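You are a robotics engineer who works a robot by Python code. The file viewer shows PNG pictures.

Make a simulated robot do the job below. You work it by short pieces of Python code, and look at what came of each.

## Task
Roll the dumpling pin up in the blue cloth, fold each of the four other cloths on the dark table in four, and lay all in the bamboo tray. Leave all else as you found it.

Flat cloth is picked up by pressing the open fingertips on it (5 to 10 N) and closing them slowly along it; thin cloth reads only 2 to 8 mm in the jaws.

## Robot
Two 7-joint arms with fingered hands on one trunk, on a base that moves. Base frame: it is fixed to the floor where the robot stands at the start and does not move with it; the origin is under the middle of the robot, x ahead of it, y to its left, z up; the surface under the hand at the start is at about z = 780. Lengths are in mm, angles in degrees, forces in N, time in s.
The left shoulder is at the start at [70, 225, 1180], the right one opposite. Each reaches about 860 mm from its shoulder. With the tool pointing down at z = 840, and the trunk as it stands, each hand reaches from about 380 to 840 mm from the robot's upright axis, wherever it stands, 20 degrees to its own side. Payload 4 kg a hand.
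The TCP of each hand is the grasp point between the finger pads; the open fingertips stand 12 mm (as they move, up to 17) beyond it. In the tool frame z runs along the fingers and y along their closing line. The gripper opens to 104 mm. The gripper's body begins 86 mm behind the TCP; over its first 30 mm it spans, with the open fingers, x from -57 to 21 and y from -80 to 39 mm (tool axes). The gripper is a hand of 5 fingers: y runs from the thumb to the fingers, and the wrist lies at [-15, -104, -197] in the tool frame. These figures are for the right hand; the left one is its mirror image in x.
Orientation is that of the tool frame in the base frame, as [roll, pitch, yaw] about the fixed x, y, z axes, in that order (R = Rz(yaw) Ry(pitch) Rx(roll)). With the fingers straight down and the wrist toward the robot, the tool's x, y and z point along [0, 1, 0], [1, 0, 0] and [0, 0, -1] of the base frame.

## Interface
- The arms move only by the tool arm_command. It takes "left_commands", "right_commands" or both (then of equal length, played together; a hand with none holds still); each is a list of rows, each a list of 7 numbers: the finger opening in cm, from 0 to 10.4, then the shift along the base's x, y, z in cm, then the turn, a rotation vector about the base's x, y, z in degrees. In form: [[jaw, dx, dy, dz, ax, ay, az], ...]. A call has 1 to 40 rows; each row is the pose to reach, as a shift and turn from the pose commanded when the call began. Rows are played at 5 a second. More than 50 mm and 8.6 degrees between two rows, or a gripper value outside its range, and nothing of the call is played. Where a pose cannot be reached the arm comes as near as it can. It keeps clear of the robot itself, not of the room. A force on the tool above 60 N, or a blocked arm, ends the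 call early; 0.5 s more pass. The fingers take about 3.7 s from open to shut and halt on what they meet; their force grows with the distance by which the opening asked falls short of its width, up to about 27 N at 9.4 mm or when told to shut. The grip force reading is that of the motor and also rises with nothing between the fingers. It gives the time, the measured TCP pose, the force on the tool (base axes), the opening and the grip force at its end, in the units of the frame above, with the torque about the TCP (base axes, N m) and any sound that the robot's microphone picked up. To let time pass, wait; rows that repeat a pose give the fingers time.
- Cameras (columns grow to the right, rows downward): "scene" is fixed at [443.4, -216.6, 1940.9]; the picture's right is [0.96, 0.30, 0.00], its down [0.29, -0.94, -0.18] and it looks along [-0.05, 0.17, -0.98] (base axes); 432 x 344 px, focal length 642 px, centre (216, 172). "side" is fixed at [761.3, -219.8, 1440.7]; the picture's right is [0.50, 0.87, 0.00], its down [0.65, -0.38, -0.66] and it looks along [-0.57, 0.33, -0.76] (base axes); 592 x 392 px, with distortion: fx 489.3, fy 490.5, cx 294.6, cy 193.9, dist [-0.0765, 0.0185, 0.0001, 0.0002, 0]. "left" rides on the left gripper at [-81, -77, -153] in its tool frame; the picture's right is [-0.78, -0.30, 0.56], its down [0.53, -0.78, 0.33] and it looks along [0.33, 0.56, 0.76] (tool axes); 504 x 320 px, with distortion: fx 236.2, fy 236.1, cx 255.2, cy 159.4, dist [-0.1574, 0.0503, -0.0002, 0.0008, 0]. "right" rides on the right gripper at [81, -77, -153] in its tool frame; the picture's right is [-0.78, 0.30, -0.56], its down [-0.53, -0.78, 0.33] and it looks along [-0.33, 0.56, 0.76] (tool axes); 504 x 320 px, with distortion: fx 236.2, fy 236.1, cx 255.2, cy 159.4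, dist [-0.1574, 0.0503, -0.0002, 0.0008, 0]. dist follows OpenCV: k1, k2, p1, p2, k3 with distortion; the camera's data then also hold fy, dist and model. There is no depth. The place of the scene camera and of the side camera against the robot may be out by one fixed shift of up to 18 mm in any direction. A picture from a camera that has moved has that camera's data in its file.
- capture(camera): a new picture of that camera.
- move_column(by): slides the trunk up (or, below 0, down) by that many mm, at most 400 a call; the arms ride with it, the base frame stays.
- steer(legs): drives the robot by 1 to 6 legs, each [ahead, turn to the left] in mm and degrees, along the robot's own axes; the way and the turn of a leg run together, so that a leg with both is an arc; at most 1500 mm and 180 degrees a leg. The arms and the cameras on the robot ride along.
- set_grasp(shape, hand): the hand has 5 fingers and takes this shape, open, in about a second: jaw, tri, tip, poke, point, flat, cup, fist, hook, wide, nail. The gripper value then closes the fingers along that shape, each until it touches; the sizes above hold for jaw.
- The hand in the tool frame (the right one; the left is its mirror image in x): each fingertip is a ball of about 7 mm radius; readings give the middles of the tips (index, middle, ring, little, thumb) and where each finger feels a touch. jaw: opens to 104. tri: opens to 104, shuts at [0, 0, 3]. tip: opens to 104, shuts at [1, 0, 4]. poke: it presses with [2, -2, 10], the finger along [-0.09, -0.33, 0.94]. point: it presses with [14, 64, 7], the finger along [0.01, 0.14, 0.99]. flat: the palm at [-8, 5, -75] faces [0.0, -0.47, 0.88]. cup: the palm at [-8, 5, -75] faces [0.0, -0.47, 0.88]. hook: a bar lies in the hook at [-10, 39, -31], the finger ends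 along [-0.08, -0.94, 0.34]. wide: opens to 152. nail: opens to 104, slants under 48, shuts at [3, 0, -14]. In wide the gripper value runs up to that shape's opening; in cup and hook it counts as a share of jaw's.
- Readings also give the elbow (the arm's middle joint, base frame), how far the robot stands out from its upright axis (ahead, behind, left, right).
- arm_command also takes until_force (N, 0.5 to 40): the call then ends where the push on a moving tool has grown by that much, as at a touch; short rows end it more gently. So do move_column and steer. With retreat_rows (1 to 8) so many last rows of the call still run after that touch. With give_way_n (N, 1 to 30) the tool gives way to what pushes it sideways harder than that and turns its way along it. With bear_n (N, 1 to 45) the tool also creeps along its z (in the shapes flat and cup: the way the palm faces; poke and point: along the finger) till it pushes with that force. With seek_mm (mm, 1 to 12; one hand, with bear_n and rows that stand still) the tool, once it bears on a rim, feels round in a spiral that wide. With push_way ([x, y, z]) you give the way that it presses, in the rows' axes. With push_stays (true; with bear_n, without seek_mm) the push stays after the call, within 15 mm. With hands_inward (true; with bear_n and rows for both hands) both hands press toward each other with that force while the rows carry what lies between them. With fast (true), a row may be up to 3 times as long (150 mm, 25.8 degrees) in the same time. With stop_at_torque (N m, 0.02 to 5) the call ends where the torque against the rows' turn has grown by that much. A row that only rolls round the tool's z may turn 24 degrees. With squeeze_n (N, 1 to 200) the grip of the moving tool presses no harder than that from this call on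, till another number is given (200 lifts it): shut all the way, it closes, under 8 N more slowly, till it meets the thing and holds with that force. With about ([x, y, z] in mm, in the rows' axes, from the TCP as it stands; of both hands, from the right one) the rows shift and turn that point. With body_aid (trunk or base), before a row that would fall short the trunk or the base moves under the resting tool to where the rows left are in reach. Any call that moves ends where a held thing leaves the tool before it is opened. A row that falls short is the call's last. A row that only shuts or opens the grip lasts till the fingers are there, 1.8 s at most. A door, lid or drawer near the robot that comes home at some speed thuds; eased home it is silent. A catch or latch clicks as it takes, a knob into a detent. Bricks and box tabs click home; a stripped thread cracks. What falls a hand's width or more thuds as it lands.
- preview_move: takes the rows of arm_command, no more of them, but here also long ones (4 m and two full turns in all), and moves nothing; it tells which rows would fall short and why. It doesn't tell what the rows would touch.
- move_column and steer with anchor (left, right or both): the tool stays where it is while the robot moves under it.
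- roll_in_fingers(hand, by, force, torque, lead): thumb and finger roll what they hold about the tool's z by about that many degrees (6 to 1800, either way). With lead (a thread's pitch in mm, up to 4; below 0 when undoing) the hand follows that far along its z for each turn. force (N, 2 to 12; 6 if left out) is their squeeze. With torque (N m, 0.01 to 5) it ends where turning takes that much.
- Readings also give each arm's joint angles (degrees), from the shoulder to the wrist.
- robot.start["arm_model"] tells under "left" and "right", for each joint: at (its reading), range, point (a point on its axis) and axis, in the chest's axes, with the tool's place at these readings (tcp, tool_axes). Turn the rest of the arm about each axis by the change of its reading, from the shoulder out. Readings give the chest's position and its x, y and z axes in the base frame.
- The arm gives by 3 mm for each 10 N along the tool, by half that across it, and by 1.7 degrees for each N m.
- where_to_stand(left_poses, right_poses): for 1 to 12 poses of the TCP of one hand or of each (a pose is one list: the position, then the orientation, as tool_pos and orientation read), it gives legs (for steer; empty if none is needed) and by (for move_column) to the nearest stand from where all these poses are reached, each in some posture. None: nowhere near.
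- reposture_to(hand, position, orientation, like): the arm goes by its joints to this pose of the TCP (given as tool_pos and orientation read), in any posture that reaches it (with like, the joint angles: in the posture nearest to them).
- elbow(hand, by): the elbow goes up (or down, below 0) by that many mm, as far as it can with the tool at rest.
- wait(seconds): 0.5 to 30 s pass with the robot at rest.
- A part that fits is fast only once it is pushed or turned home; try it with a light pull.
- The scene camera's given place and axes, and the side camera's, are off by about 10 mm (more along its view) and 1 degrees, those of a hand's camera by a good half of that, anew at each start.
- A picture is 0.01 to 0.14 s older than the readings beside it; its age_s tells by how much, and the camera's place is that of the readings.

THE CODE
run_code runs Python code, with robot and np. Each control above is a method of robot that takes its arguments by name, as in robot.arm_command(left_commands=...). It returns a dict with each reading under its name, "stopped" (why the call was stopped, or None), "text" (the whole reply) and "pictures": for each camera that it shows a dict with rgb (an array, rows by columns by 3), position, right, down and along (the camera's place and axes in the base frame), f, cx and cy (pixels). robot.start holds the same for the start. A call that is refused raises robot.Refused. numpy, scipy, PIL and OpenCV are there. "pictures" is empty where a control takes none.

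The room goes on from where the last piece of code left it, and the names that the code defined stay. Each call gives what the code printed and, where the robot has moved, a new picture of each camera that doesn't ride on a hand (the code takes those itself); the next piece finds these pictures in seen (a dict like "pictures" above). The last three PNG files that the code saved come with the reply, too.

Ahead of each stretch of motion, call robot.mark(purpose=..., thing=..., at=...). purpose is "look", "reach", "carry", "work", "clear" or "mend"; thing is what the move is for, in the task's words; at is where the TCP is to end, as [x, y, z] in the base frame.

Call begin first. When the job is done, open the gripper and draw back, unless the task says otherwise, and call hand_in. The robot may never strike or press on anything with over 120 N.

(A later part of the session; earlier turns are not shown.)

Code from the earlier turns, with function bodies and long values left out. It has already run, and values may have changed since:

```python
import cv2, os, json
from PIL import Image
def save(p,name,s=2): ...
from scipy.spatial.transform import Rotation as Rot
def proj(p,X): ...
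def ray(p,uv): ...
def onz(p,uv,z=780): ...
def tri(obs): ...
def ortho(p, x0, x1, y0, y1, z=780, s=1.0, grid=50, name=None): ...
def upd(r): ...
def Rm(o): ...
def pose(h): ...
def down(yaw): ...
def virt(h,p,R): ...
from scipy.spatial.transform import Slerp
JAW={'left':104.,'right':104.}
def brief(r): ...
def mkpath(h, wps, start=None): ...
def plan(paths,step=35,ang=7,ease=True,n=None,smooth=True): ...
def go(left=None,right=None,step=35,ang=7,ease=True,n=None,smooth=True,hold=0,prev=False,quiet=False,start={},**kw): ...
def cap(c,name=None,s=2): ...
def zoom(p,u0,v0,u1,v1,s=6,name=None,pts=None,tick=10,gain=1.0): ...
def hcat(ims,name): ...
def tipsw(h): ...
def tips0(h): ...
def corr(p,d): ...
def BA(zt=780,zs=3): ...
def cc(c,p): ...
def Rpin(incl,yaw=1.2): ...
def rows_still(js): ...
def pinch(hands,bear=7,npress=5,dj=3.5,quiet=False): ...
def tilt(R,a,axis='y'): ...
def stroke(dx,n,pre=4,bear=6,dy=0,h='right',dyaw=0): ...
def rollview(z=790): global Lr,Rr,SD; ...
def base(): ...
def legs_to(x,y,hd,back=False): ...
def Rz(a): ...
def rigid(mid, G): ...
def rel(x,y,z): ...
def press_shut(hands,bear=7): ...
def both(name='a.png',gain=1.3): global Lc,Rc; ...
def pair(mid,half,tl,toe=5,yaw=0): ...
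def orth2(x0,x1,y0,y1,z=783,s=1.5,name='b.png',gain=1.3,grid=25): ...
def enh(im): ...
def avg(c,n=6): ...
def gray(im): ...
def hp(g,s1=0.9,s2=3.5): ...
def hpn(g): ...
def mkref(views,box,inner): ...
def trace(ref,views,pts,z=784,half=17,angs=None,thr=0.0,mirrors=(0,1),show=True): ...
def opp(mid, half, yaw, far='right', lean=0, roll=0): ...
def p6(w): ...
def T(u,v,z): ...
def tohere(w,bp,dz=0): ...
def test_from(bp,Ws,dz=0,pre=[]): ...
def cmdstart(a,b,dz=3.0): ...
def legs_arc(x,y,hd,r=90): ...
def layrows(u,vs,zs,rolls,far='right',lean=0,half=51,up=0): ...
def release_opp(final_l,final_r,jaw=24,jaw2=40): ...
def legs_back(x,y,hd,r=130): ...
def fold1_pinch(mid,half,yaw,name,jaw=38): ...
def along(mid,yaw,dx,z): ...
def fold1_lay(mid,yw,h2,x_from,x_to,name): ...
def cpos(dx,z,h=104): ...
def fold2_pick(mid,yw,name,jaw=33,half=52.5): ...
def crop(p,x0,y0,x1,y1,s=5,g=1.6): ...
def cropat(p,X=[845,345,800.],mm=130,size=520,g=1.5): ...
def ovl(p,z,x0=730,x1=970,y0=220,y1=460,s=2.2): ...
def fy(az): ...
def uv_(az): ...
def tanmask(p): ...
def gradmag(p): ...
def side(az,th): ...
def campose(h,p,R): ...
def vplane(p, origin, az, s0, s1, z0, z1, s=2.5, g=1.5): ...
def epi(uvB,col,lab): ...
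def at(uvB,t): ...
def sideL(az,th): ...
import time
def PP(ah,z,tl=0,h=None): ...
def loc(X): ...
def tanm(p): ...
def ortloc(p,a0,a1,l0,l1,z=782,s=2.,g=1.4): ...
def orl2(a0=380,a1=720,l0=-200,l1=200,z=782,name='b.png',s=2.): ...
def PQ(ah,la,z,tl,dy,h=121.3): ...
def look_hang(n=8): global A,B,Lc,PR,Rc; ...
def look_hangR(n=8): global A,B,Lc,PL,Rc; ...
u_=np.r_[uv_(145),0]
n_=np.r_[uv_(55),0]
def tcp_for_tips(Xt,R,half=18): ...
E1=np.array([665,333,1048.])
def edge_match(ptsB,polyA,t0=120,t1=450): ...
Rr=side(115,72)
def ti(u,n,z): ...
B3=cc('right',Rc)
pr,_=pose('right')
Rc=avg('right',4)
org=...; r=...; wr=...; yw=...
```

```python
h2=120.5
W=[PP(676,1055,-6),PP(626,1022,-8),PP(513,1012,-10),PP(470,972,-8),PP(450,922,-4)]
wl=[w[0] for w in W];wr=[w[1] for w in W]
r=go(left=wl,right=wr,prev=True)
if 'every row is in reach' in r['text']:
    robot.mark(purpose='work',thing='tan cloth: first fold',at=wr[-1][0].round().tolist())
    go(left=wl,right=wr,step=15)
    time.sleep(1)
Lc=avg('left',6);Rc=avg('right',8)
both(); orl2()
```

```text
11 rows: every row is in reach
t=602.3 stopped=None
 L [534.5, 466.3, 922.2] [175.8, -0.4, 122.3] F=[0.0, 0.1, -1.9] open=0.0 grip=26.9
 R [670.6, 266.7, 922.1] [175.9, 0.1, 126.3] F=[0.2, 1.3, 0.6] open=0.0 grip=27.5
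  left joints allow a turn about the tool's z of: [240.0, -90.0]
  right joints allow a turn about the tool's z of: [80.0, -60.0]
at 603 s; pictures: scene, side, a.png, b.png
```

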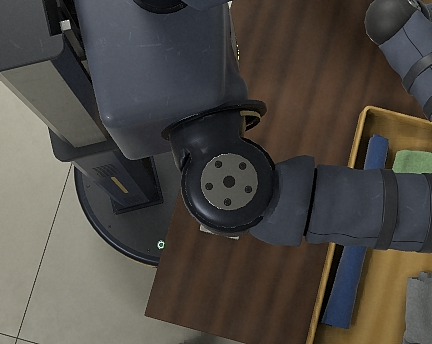

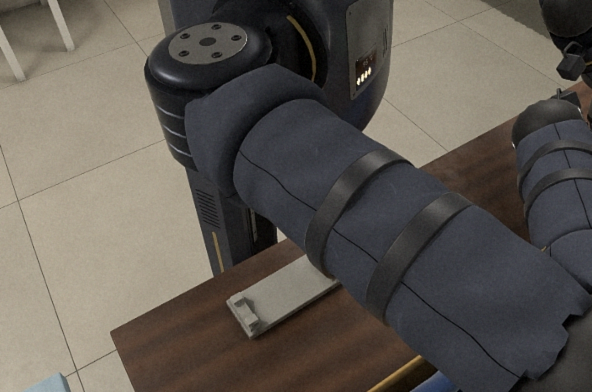

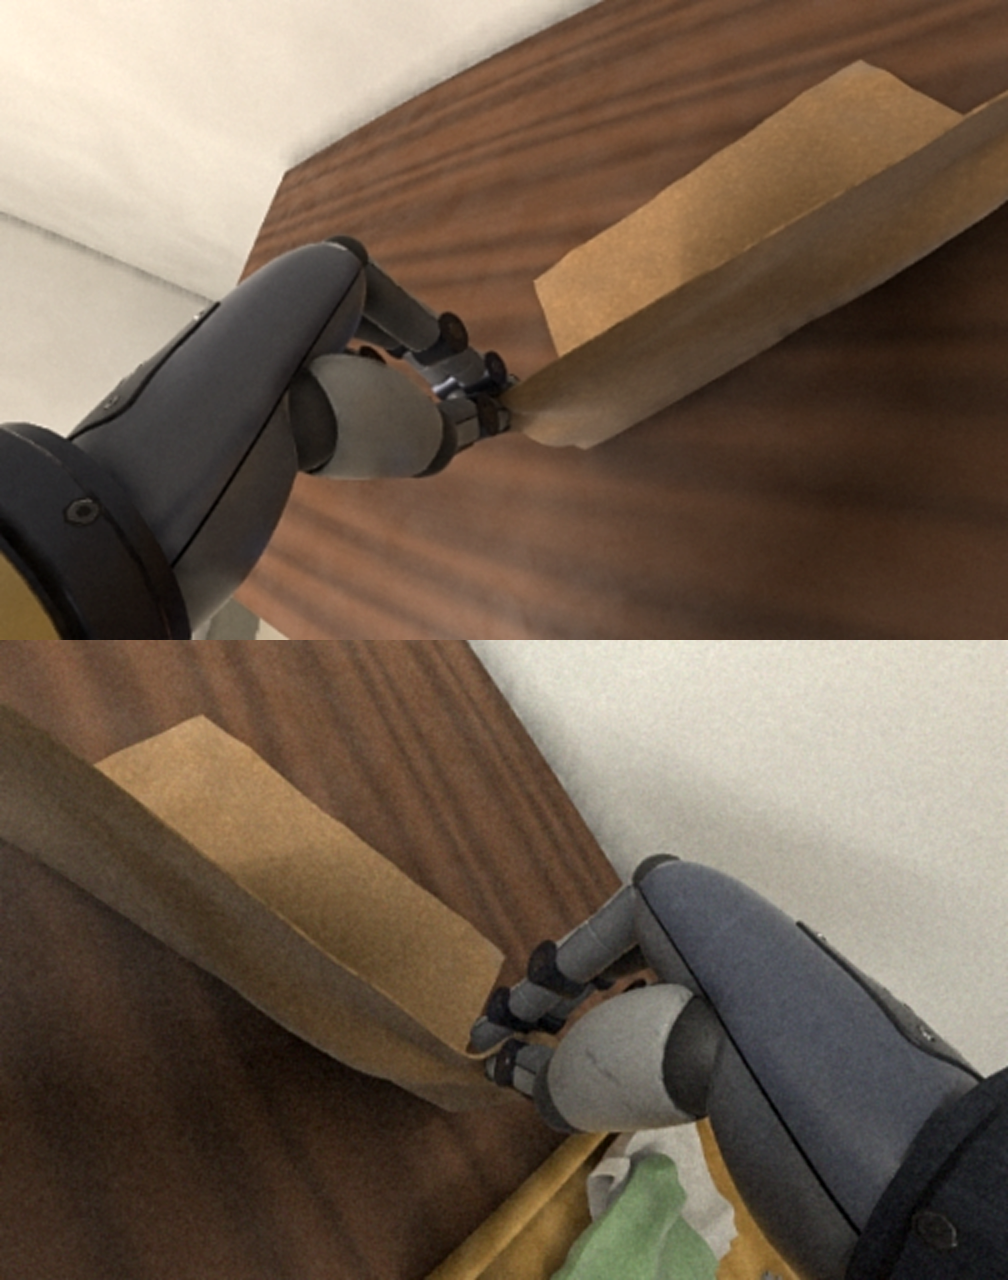

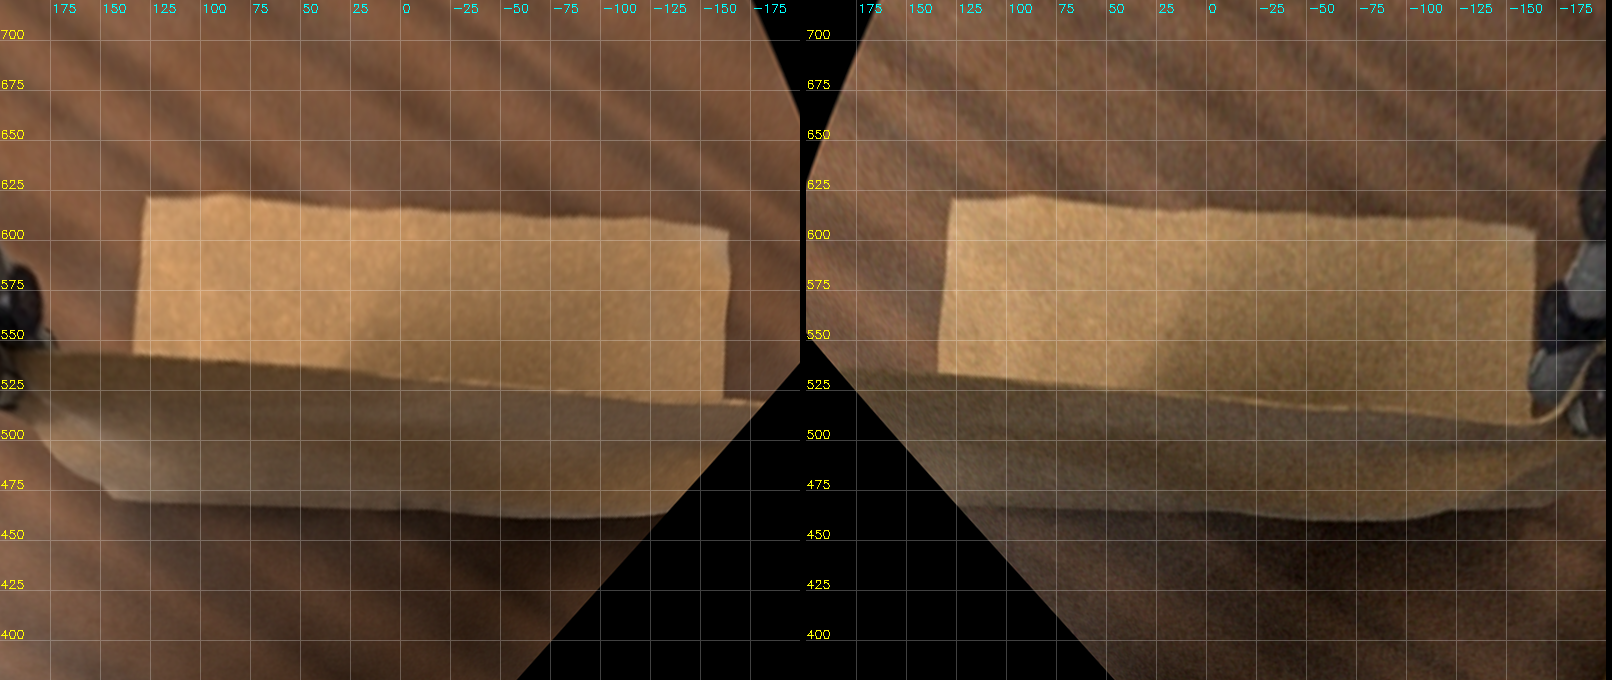

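```python
W=[PQ(488,-2,900,2,-.8),PQ(542,-5,862,9,-2),PQ(569,-7,820,14,-3),PQ(573,-7.5,799.5,15,-3.2)]
wl=[w[0] for w in W];wr=[w[1] for w in W]
r=go(left=wl,right=wr,prev=True,step=12)
if 'every row is in reach' in r['text']:
    go(left=wl,right=wr,step=14)
Lc=avg('left',8);Rc=avg('right',12)
both(); orl2(440,660,-190,170,z=783,s=2.2)
```

```text
17 rows: every row is in reach
t=606.1 stopped=None
 L [646.9, 532.6, 800.5] [-165.1, 0.6, 119.5] F=[0.2, -0.8, 4.8] open=0.0 grip=27.3
 R [771.4, 325.9, 799.1] [-165.1, -0.4, 123.3] F=[-1.1, 2.4, 1.6] open=0.0 grip=27.0
  left joints allow a turn about the tool's z of: [100.0, -120.0]
  right joints allow a turn about the tool's z of: [80.0, -100.0]
at 606 s; pictures: scene, side, a.png, b.png
```

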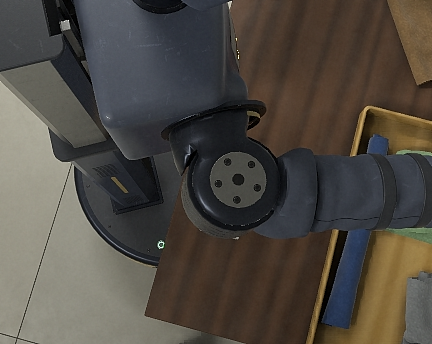

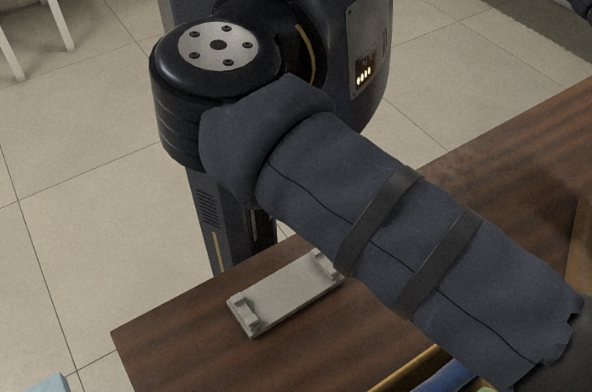

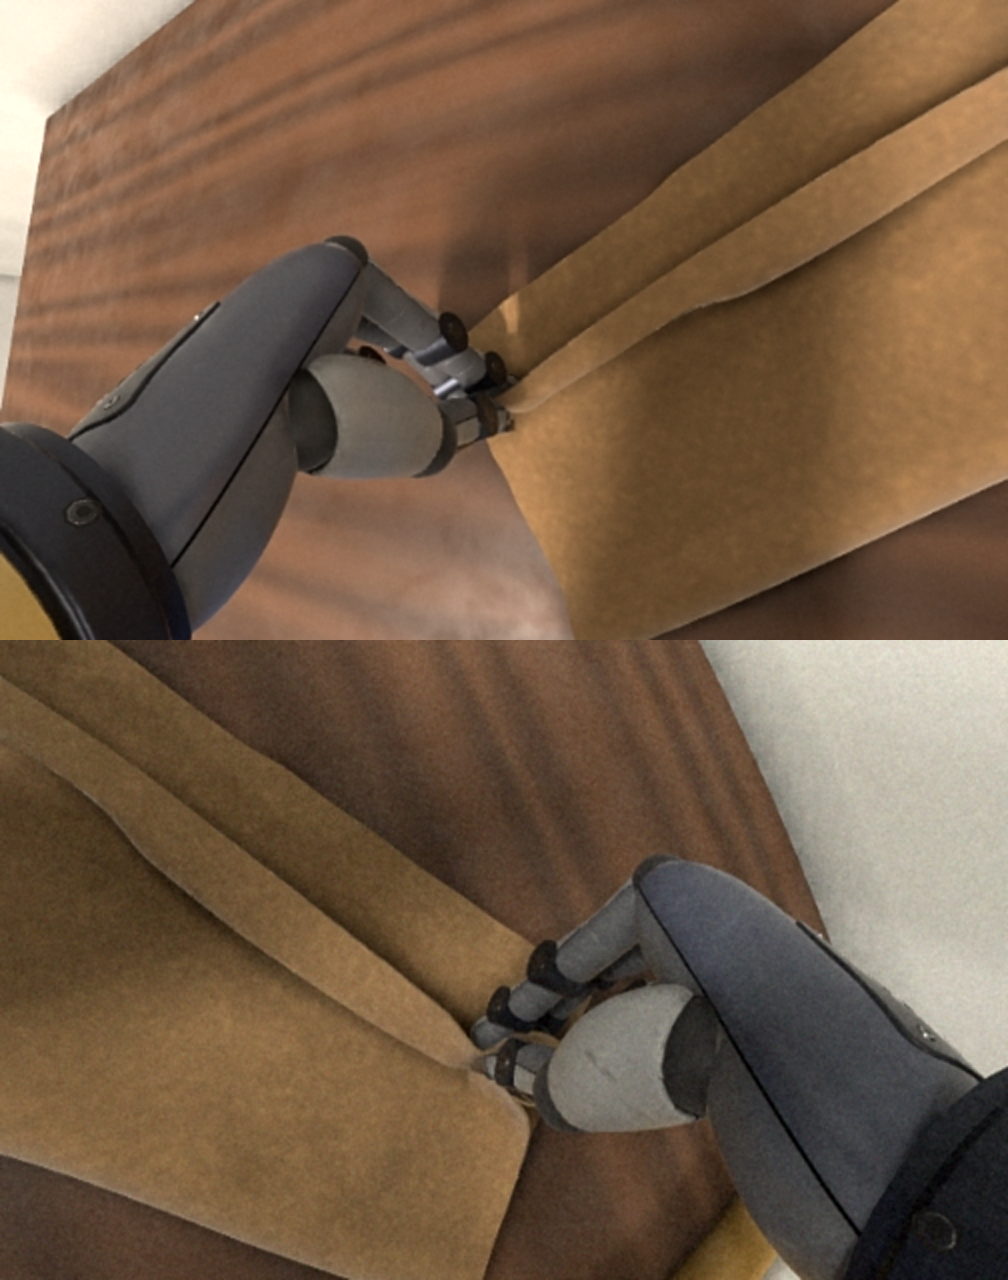

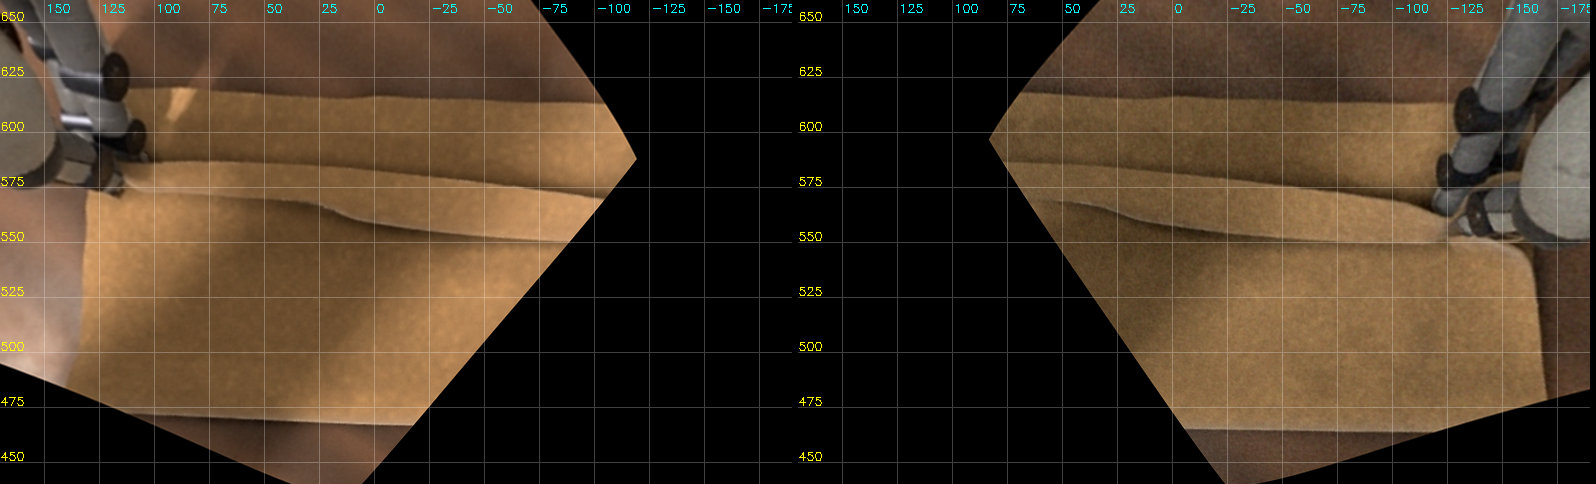

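```python
import inspect
both()
print(pose('left'), pose('right'), base(), org, yw)
```

```text
(array([646.9, 532.6, 800.5]), Rotation.from_matrix(array([[-0.49239656,  0.84241684, -0.21881382],
                            [ 0.87030797,  0.4735228 , -0.13542597],
                            [-0.01047178, -0.25711869, -0.96632309]]))) (array([771.4, 325.9, 799.1]), Rotation.from_matrix(array([[-0.54900944,  0.80671868, -0.21861748],
                            [ 0.83578699,  0.53206289, -0.13553298],
                            [ 0.00698126, -0.25712653, -0.96635253]]))) (array([269.6,  49.8]), 31.439343422313428) [232.14511546 111.62988399] 34.43934342231343
at 606 s; pictures: a.png
```

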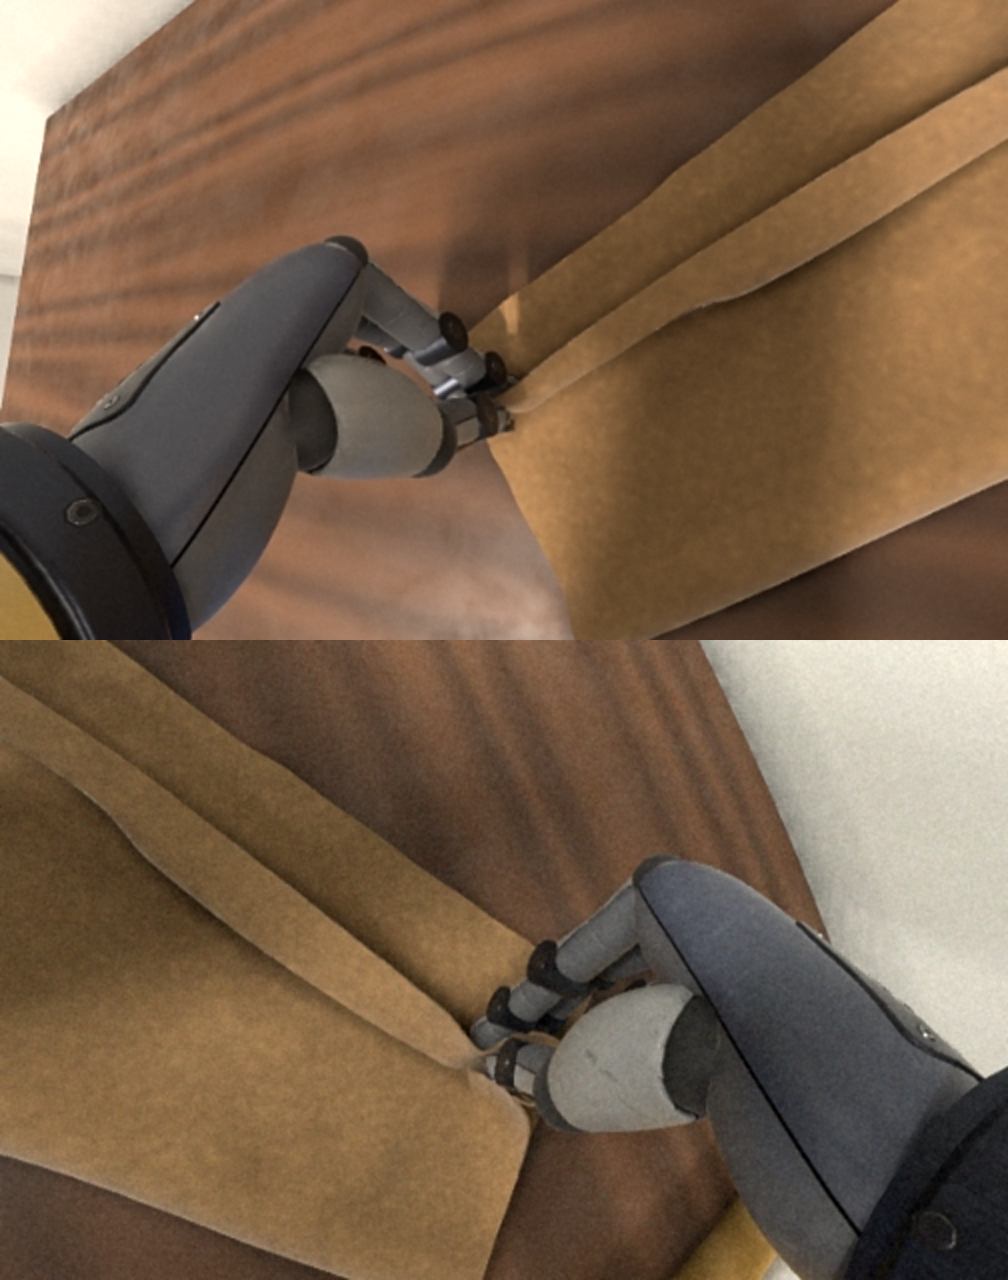

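```python
Lc=avg('left',4);Rc=avg('right',4)
a=zoom(Lc,220,90,400,230,s=6,gain=1.5); b=zoom(Rc,120,120,300,260,s=6,gain=1.5)
Image.fromarray(np.vstack([a,b])).save('a.png')
S=avg('side',3); C=avg('scene',3)
Image.fromarray(cv2.resize(np.asarray(S['rgb']).astype(np.uint8),None,fx=2,fy=2,interpolation=cv2.INTER_CUBIC)).save('b.png')
Image.fromarray(cv2.resize(np.asarray(C['rgb']).astype(np.uint8),None,fx=2.5,fy=2.5,interpolation=cv2.INTER_CUBIC)).save('c.png')
```

```text
at 606 s; pictures: a.png, b.png, c.png
```

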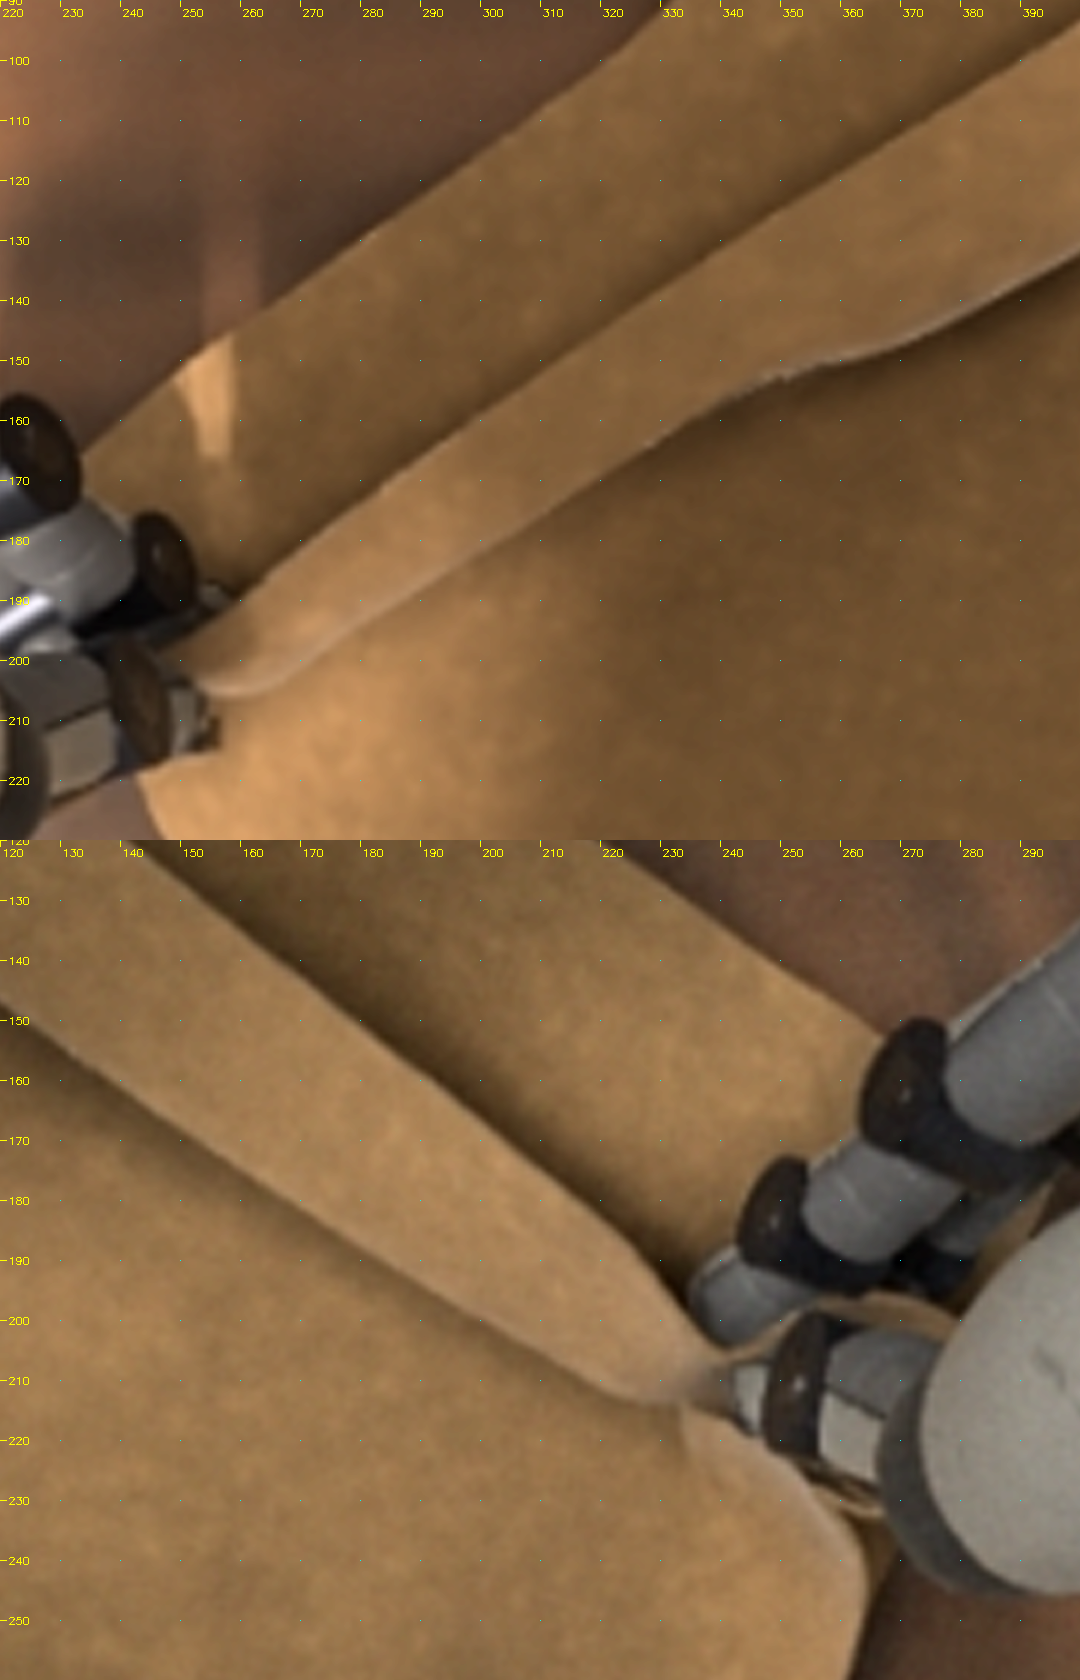

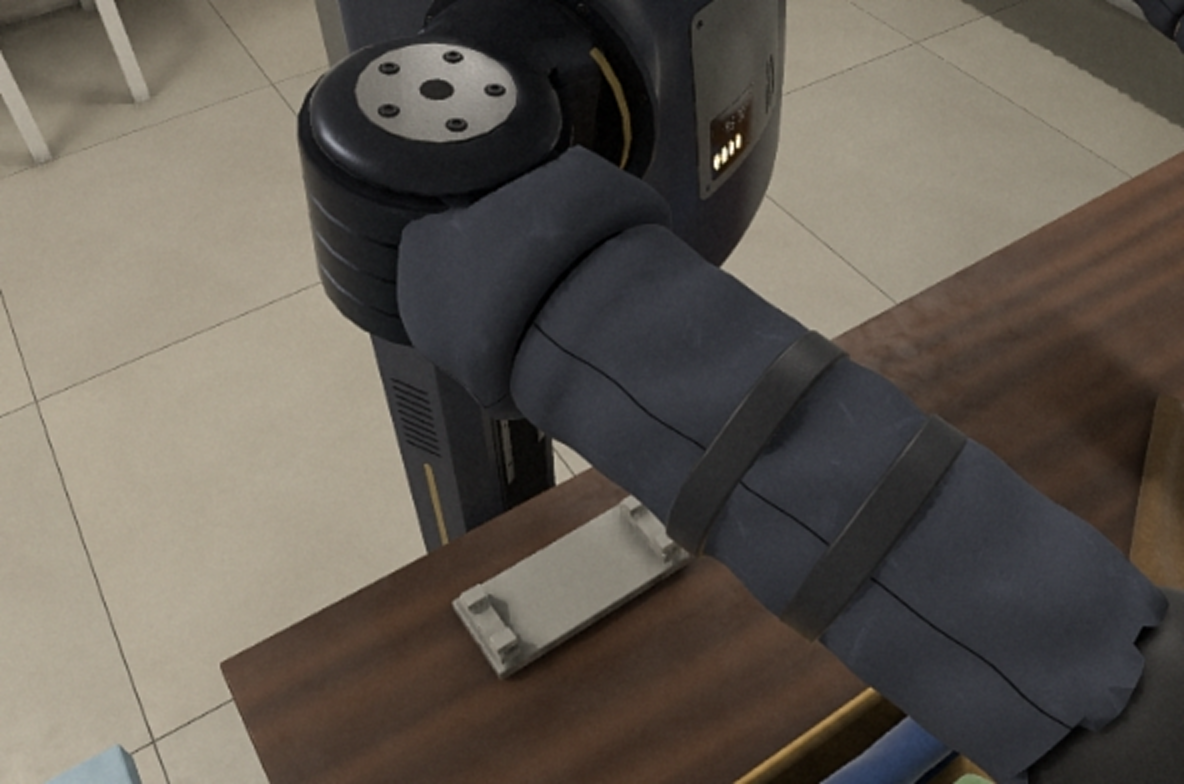

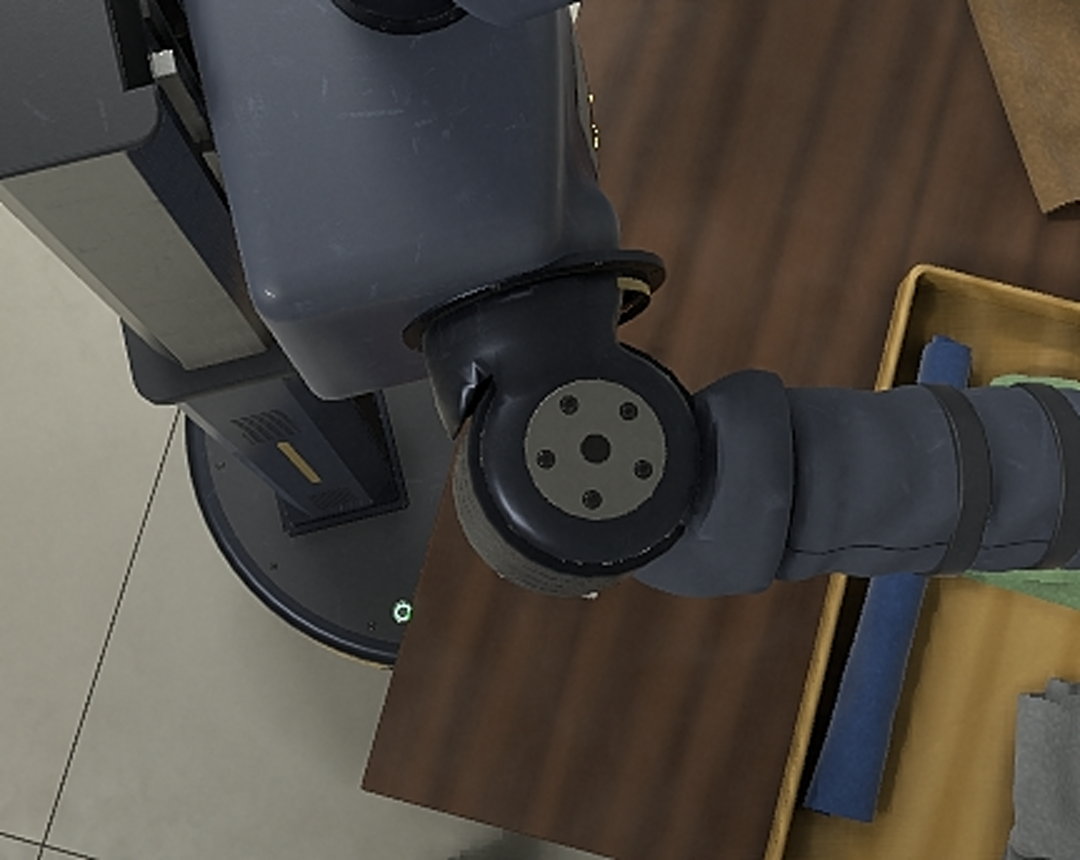

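```python
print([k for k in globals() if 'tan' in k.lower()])
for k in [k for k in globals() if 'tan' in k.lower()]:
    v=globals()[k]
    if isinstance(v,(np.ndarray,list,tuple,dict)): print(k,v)
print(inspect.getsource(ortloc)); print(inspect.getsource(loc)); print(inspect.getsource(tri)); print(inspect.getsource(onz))
for h,p in (('left',Lc),('right',Rc)): print(h, loc(np.array(cc(h,p)['position'])))
ims=[]
for z in (785,800):
    ims.append(np.hstack([ortloc(cc(h,p),520,650,-170,160,z,2.) for h,p in(('left',Lc),('right',Rc))]))
Image.fromarray(np.vstack(ims)).save('b.png')
```

```text
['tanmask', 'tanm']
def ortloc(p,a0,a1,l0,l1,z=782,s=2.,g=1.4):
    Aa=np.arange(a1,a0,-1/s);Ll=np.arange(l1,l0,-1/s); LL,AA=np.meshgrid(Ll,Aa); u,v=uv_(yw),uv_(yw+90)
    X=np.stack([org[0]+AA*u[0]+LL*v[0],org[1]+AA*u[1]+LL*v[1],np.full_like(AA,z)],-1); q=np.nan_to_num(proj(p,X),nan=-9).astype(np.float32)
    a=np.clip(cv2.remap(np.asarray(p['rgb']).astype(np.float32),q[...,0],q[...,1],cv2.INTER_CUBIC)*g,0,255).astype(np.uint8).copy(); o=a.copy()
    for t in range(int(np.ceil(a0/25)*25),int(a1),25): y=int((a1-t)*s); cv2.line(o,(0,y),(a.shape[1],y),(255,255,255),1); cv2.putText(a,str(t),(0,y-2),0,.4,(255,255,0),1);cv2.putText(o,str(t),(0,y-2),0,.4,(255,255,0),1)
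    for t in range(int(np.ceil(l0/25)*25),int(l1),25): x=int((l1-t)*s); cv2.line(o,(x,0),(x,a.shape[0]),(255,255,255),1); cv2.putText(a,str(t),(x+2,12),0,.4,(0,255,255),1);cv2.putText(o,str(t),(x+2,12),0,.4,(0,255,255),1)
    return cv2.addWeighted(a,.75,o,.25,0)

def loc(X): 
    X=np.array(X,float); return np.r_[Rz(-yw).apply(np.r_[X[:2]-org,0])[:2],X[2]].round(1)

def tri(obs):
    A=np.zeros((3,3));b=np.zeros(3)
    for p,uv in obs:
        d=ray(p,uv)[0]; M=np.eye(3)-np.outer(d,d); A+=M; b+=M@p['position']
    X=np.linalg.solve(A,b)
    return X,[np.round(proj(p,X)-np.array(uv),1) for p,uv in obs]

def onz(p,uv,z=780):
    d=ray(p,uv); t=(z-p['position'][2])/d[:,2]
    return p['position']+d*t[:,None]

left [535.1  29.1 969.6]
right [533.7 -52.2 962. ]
at 606 s; pictures: b.png
```

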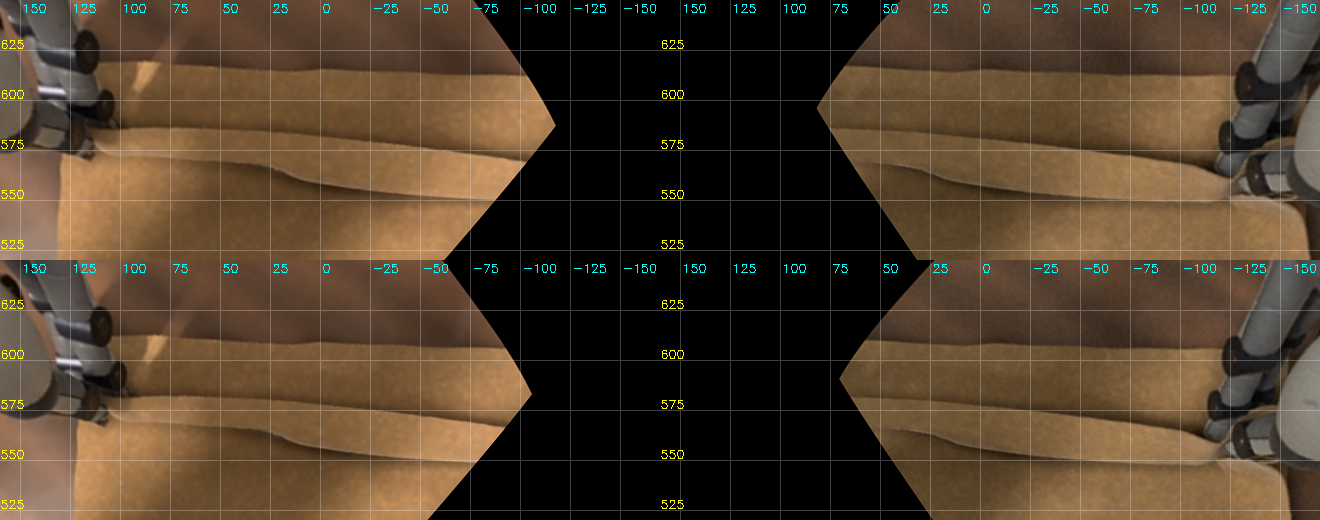

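```python
ims=[]
for z in (795,805,815):
    ims.append(np.hstack([ortloc(cc(h,p),535,600,-40,70,z,5.,g=1.7) for h,p in(('left',Lc),('right',Rc))]))
Image.fromarray(np.vstack(ims)).save('b.png')
```

```text
at 606 s; pictures: b.png
```

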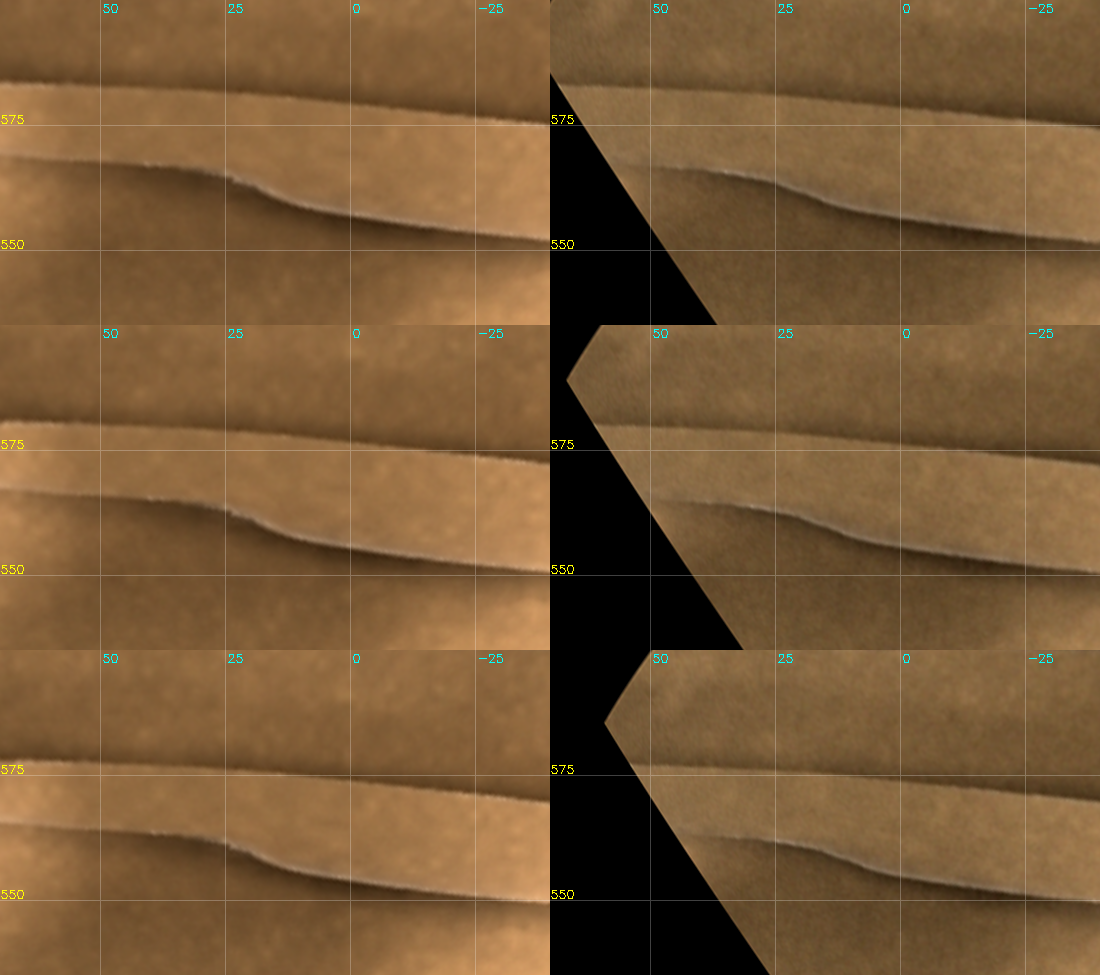

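```python
robot.mark(purpose='mend',thing='tan cloth: lay the first fold 1 cm shorter',at=PQ(563,-7.5,801,15,-3.2)[1][0].round().tolist())
W=[PQ(a_,-7.5,z_,t_,-3.2) for a_,z_,t_ in [(560,828,10),(525,868,3),(484,892,0),(490,868,0),(522,835,8),(563,801,15)]]
r=go(left=[w[0] for w in W],right=[w[1] for w in W],step=16,prev=True)
if 'every row is in reach' in r['text']:
    go(left=[w[0] for w in W],right=[w[1] for w in W],step=16)
    both(); orl2(420,660,-200,180)
```

```text
18 rows: every row is in reach
t=610.1 stopped=None
 L [637.5, 528.2, 800.2] [-164.7, 0.8, 119.3] F=[-1.3, -1.0, 2.1] open=0.0 grip=26.5
 R [764.1, 320.4, 802.0] [-164.6, -0.8, 122.9] F=[-0.2, 1.3, 0.8] open=0.0 grip=27.0
  left joints allow a turn about the tool's z of: [110.0, -130.0]
  right joints allow a turn about the tool's z of: [90.0, -110.0]
at 610 s; pictures: scene, side, a.png, b.png
```

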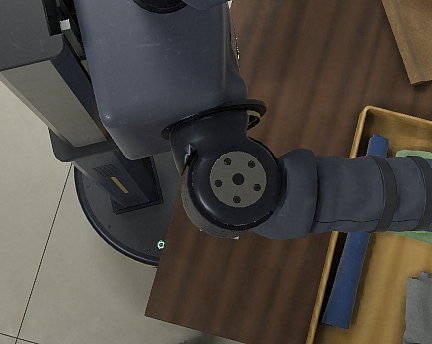

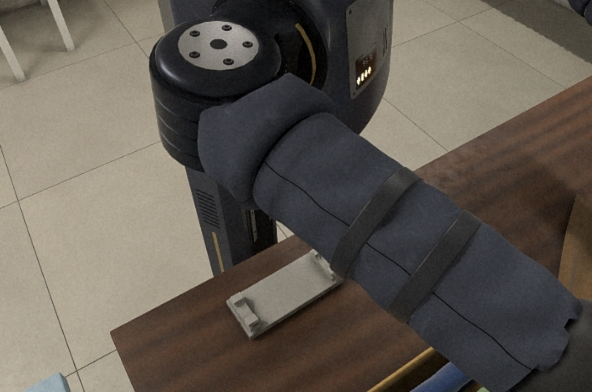

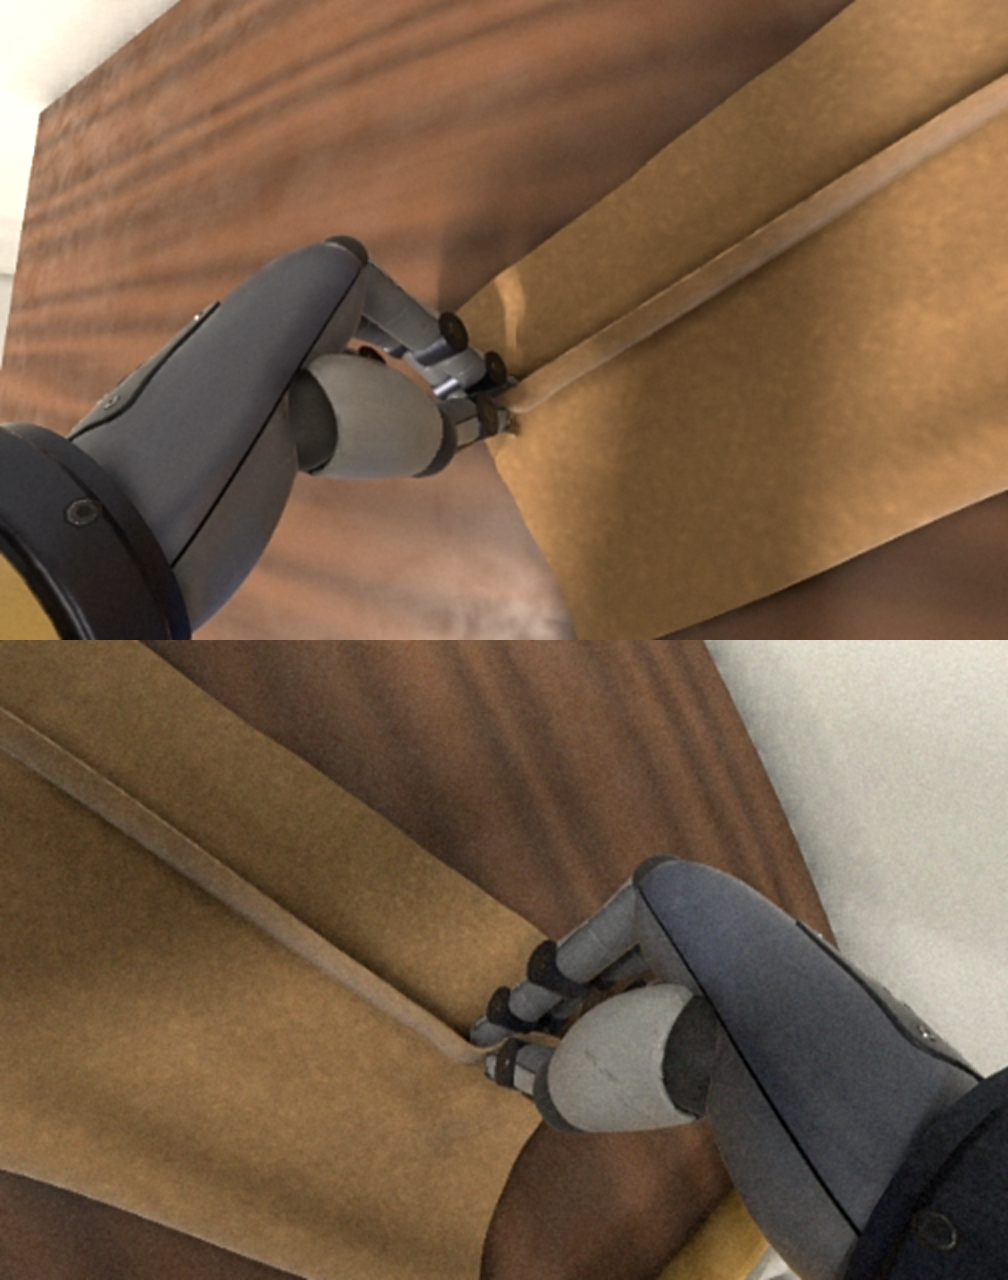

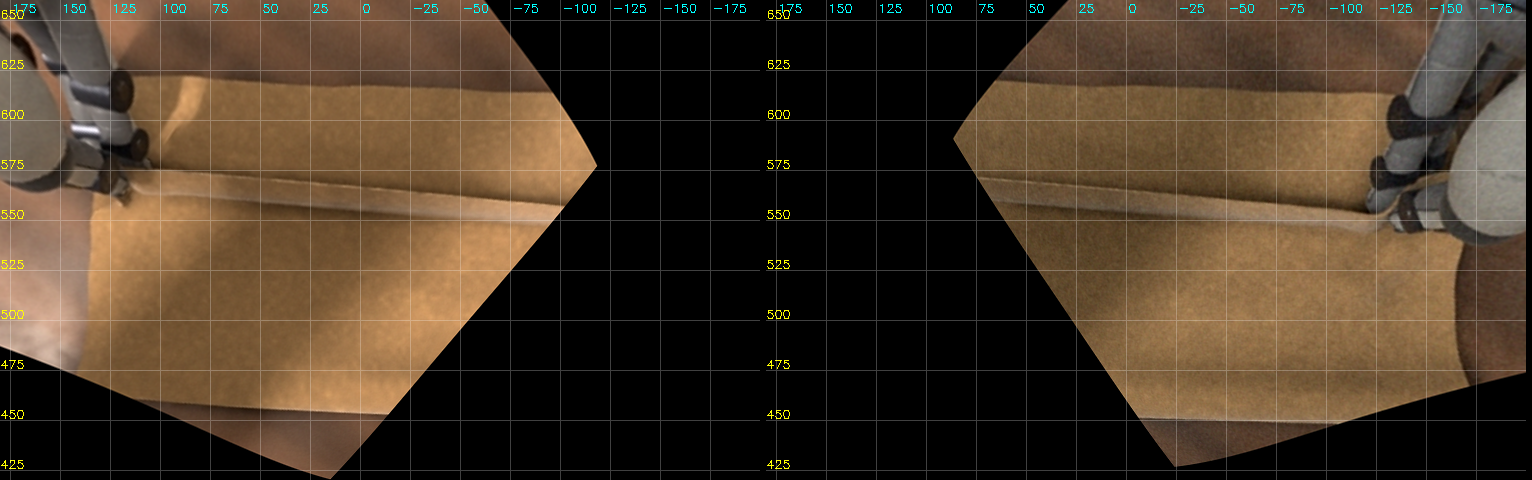

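```python
robot.mark(purpose='work',thing='tan cloth: finish the first fold',at=PQ(578,-7.5,800,20,-3.2)[1][0].round().tolist())
w=PQ(578,-8.3,800.5,20,-3.0)
go(left=[w[0]],right=[w[1]],n=4)
both(); orl2(420,660,-200,180)
```

```text
t=611.2 stopped=None
 L [651.0, 535.2, 800.8] [-160.4, 0.5, 119.5] F=[-0.4, -0.8, 0.3] open=0.0 grip=27.2
 R [777.0, 328.0, 800.2] [-160.3, -0.7, 123.3] F=[-1.6, 1.8, 0.7] open=0.0 grip=26.6
  left joints allow a turn about the tool's z of: [90.0, -110.0]
  right joints allow a turn about the tool's z of: [70.0, -90.0]
at 611 s; pictures: scene, side, a.png, b.png
```

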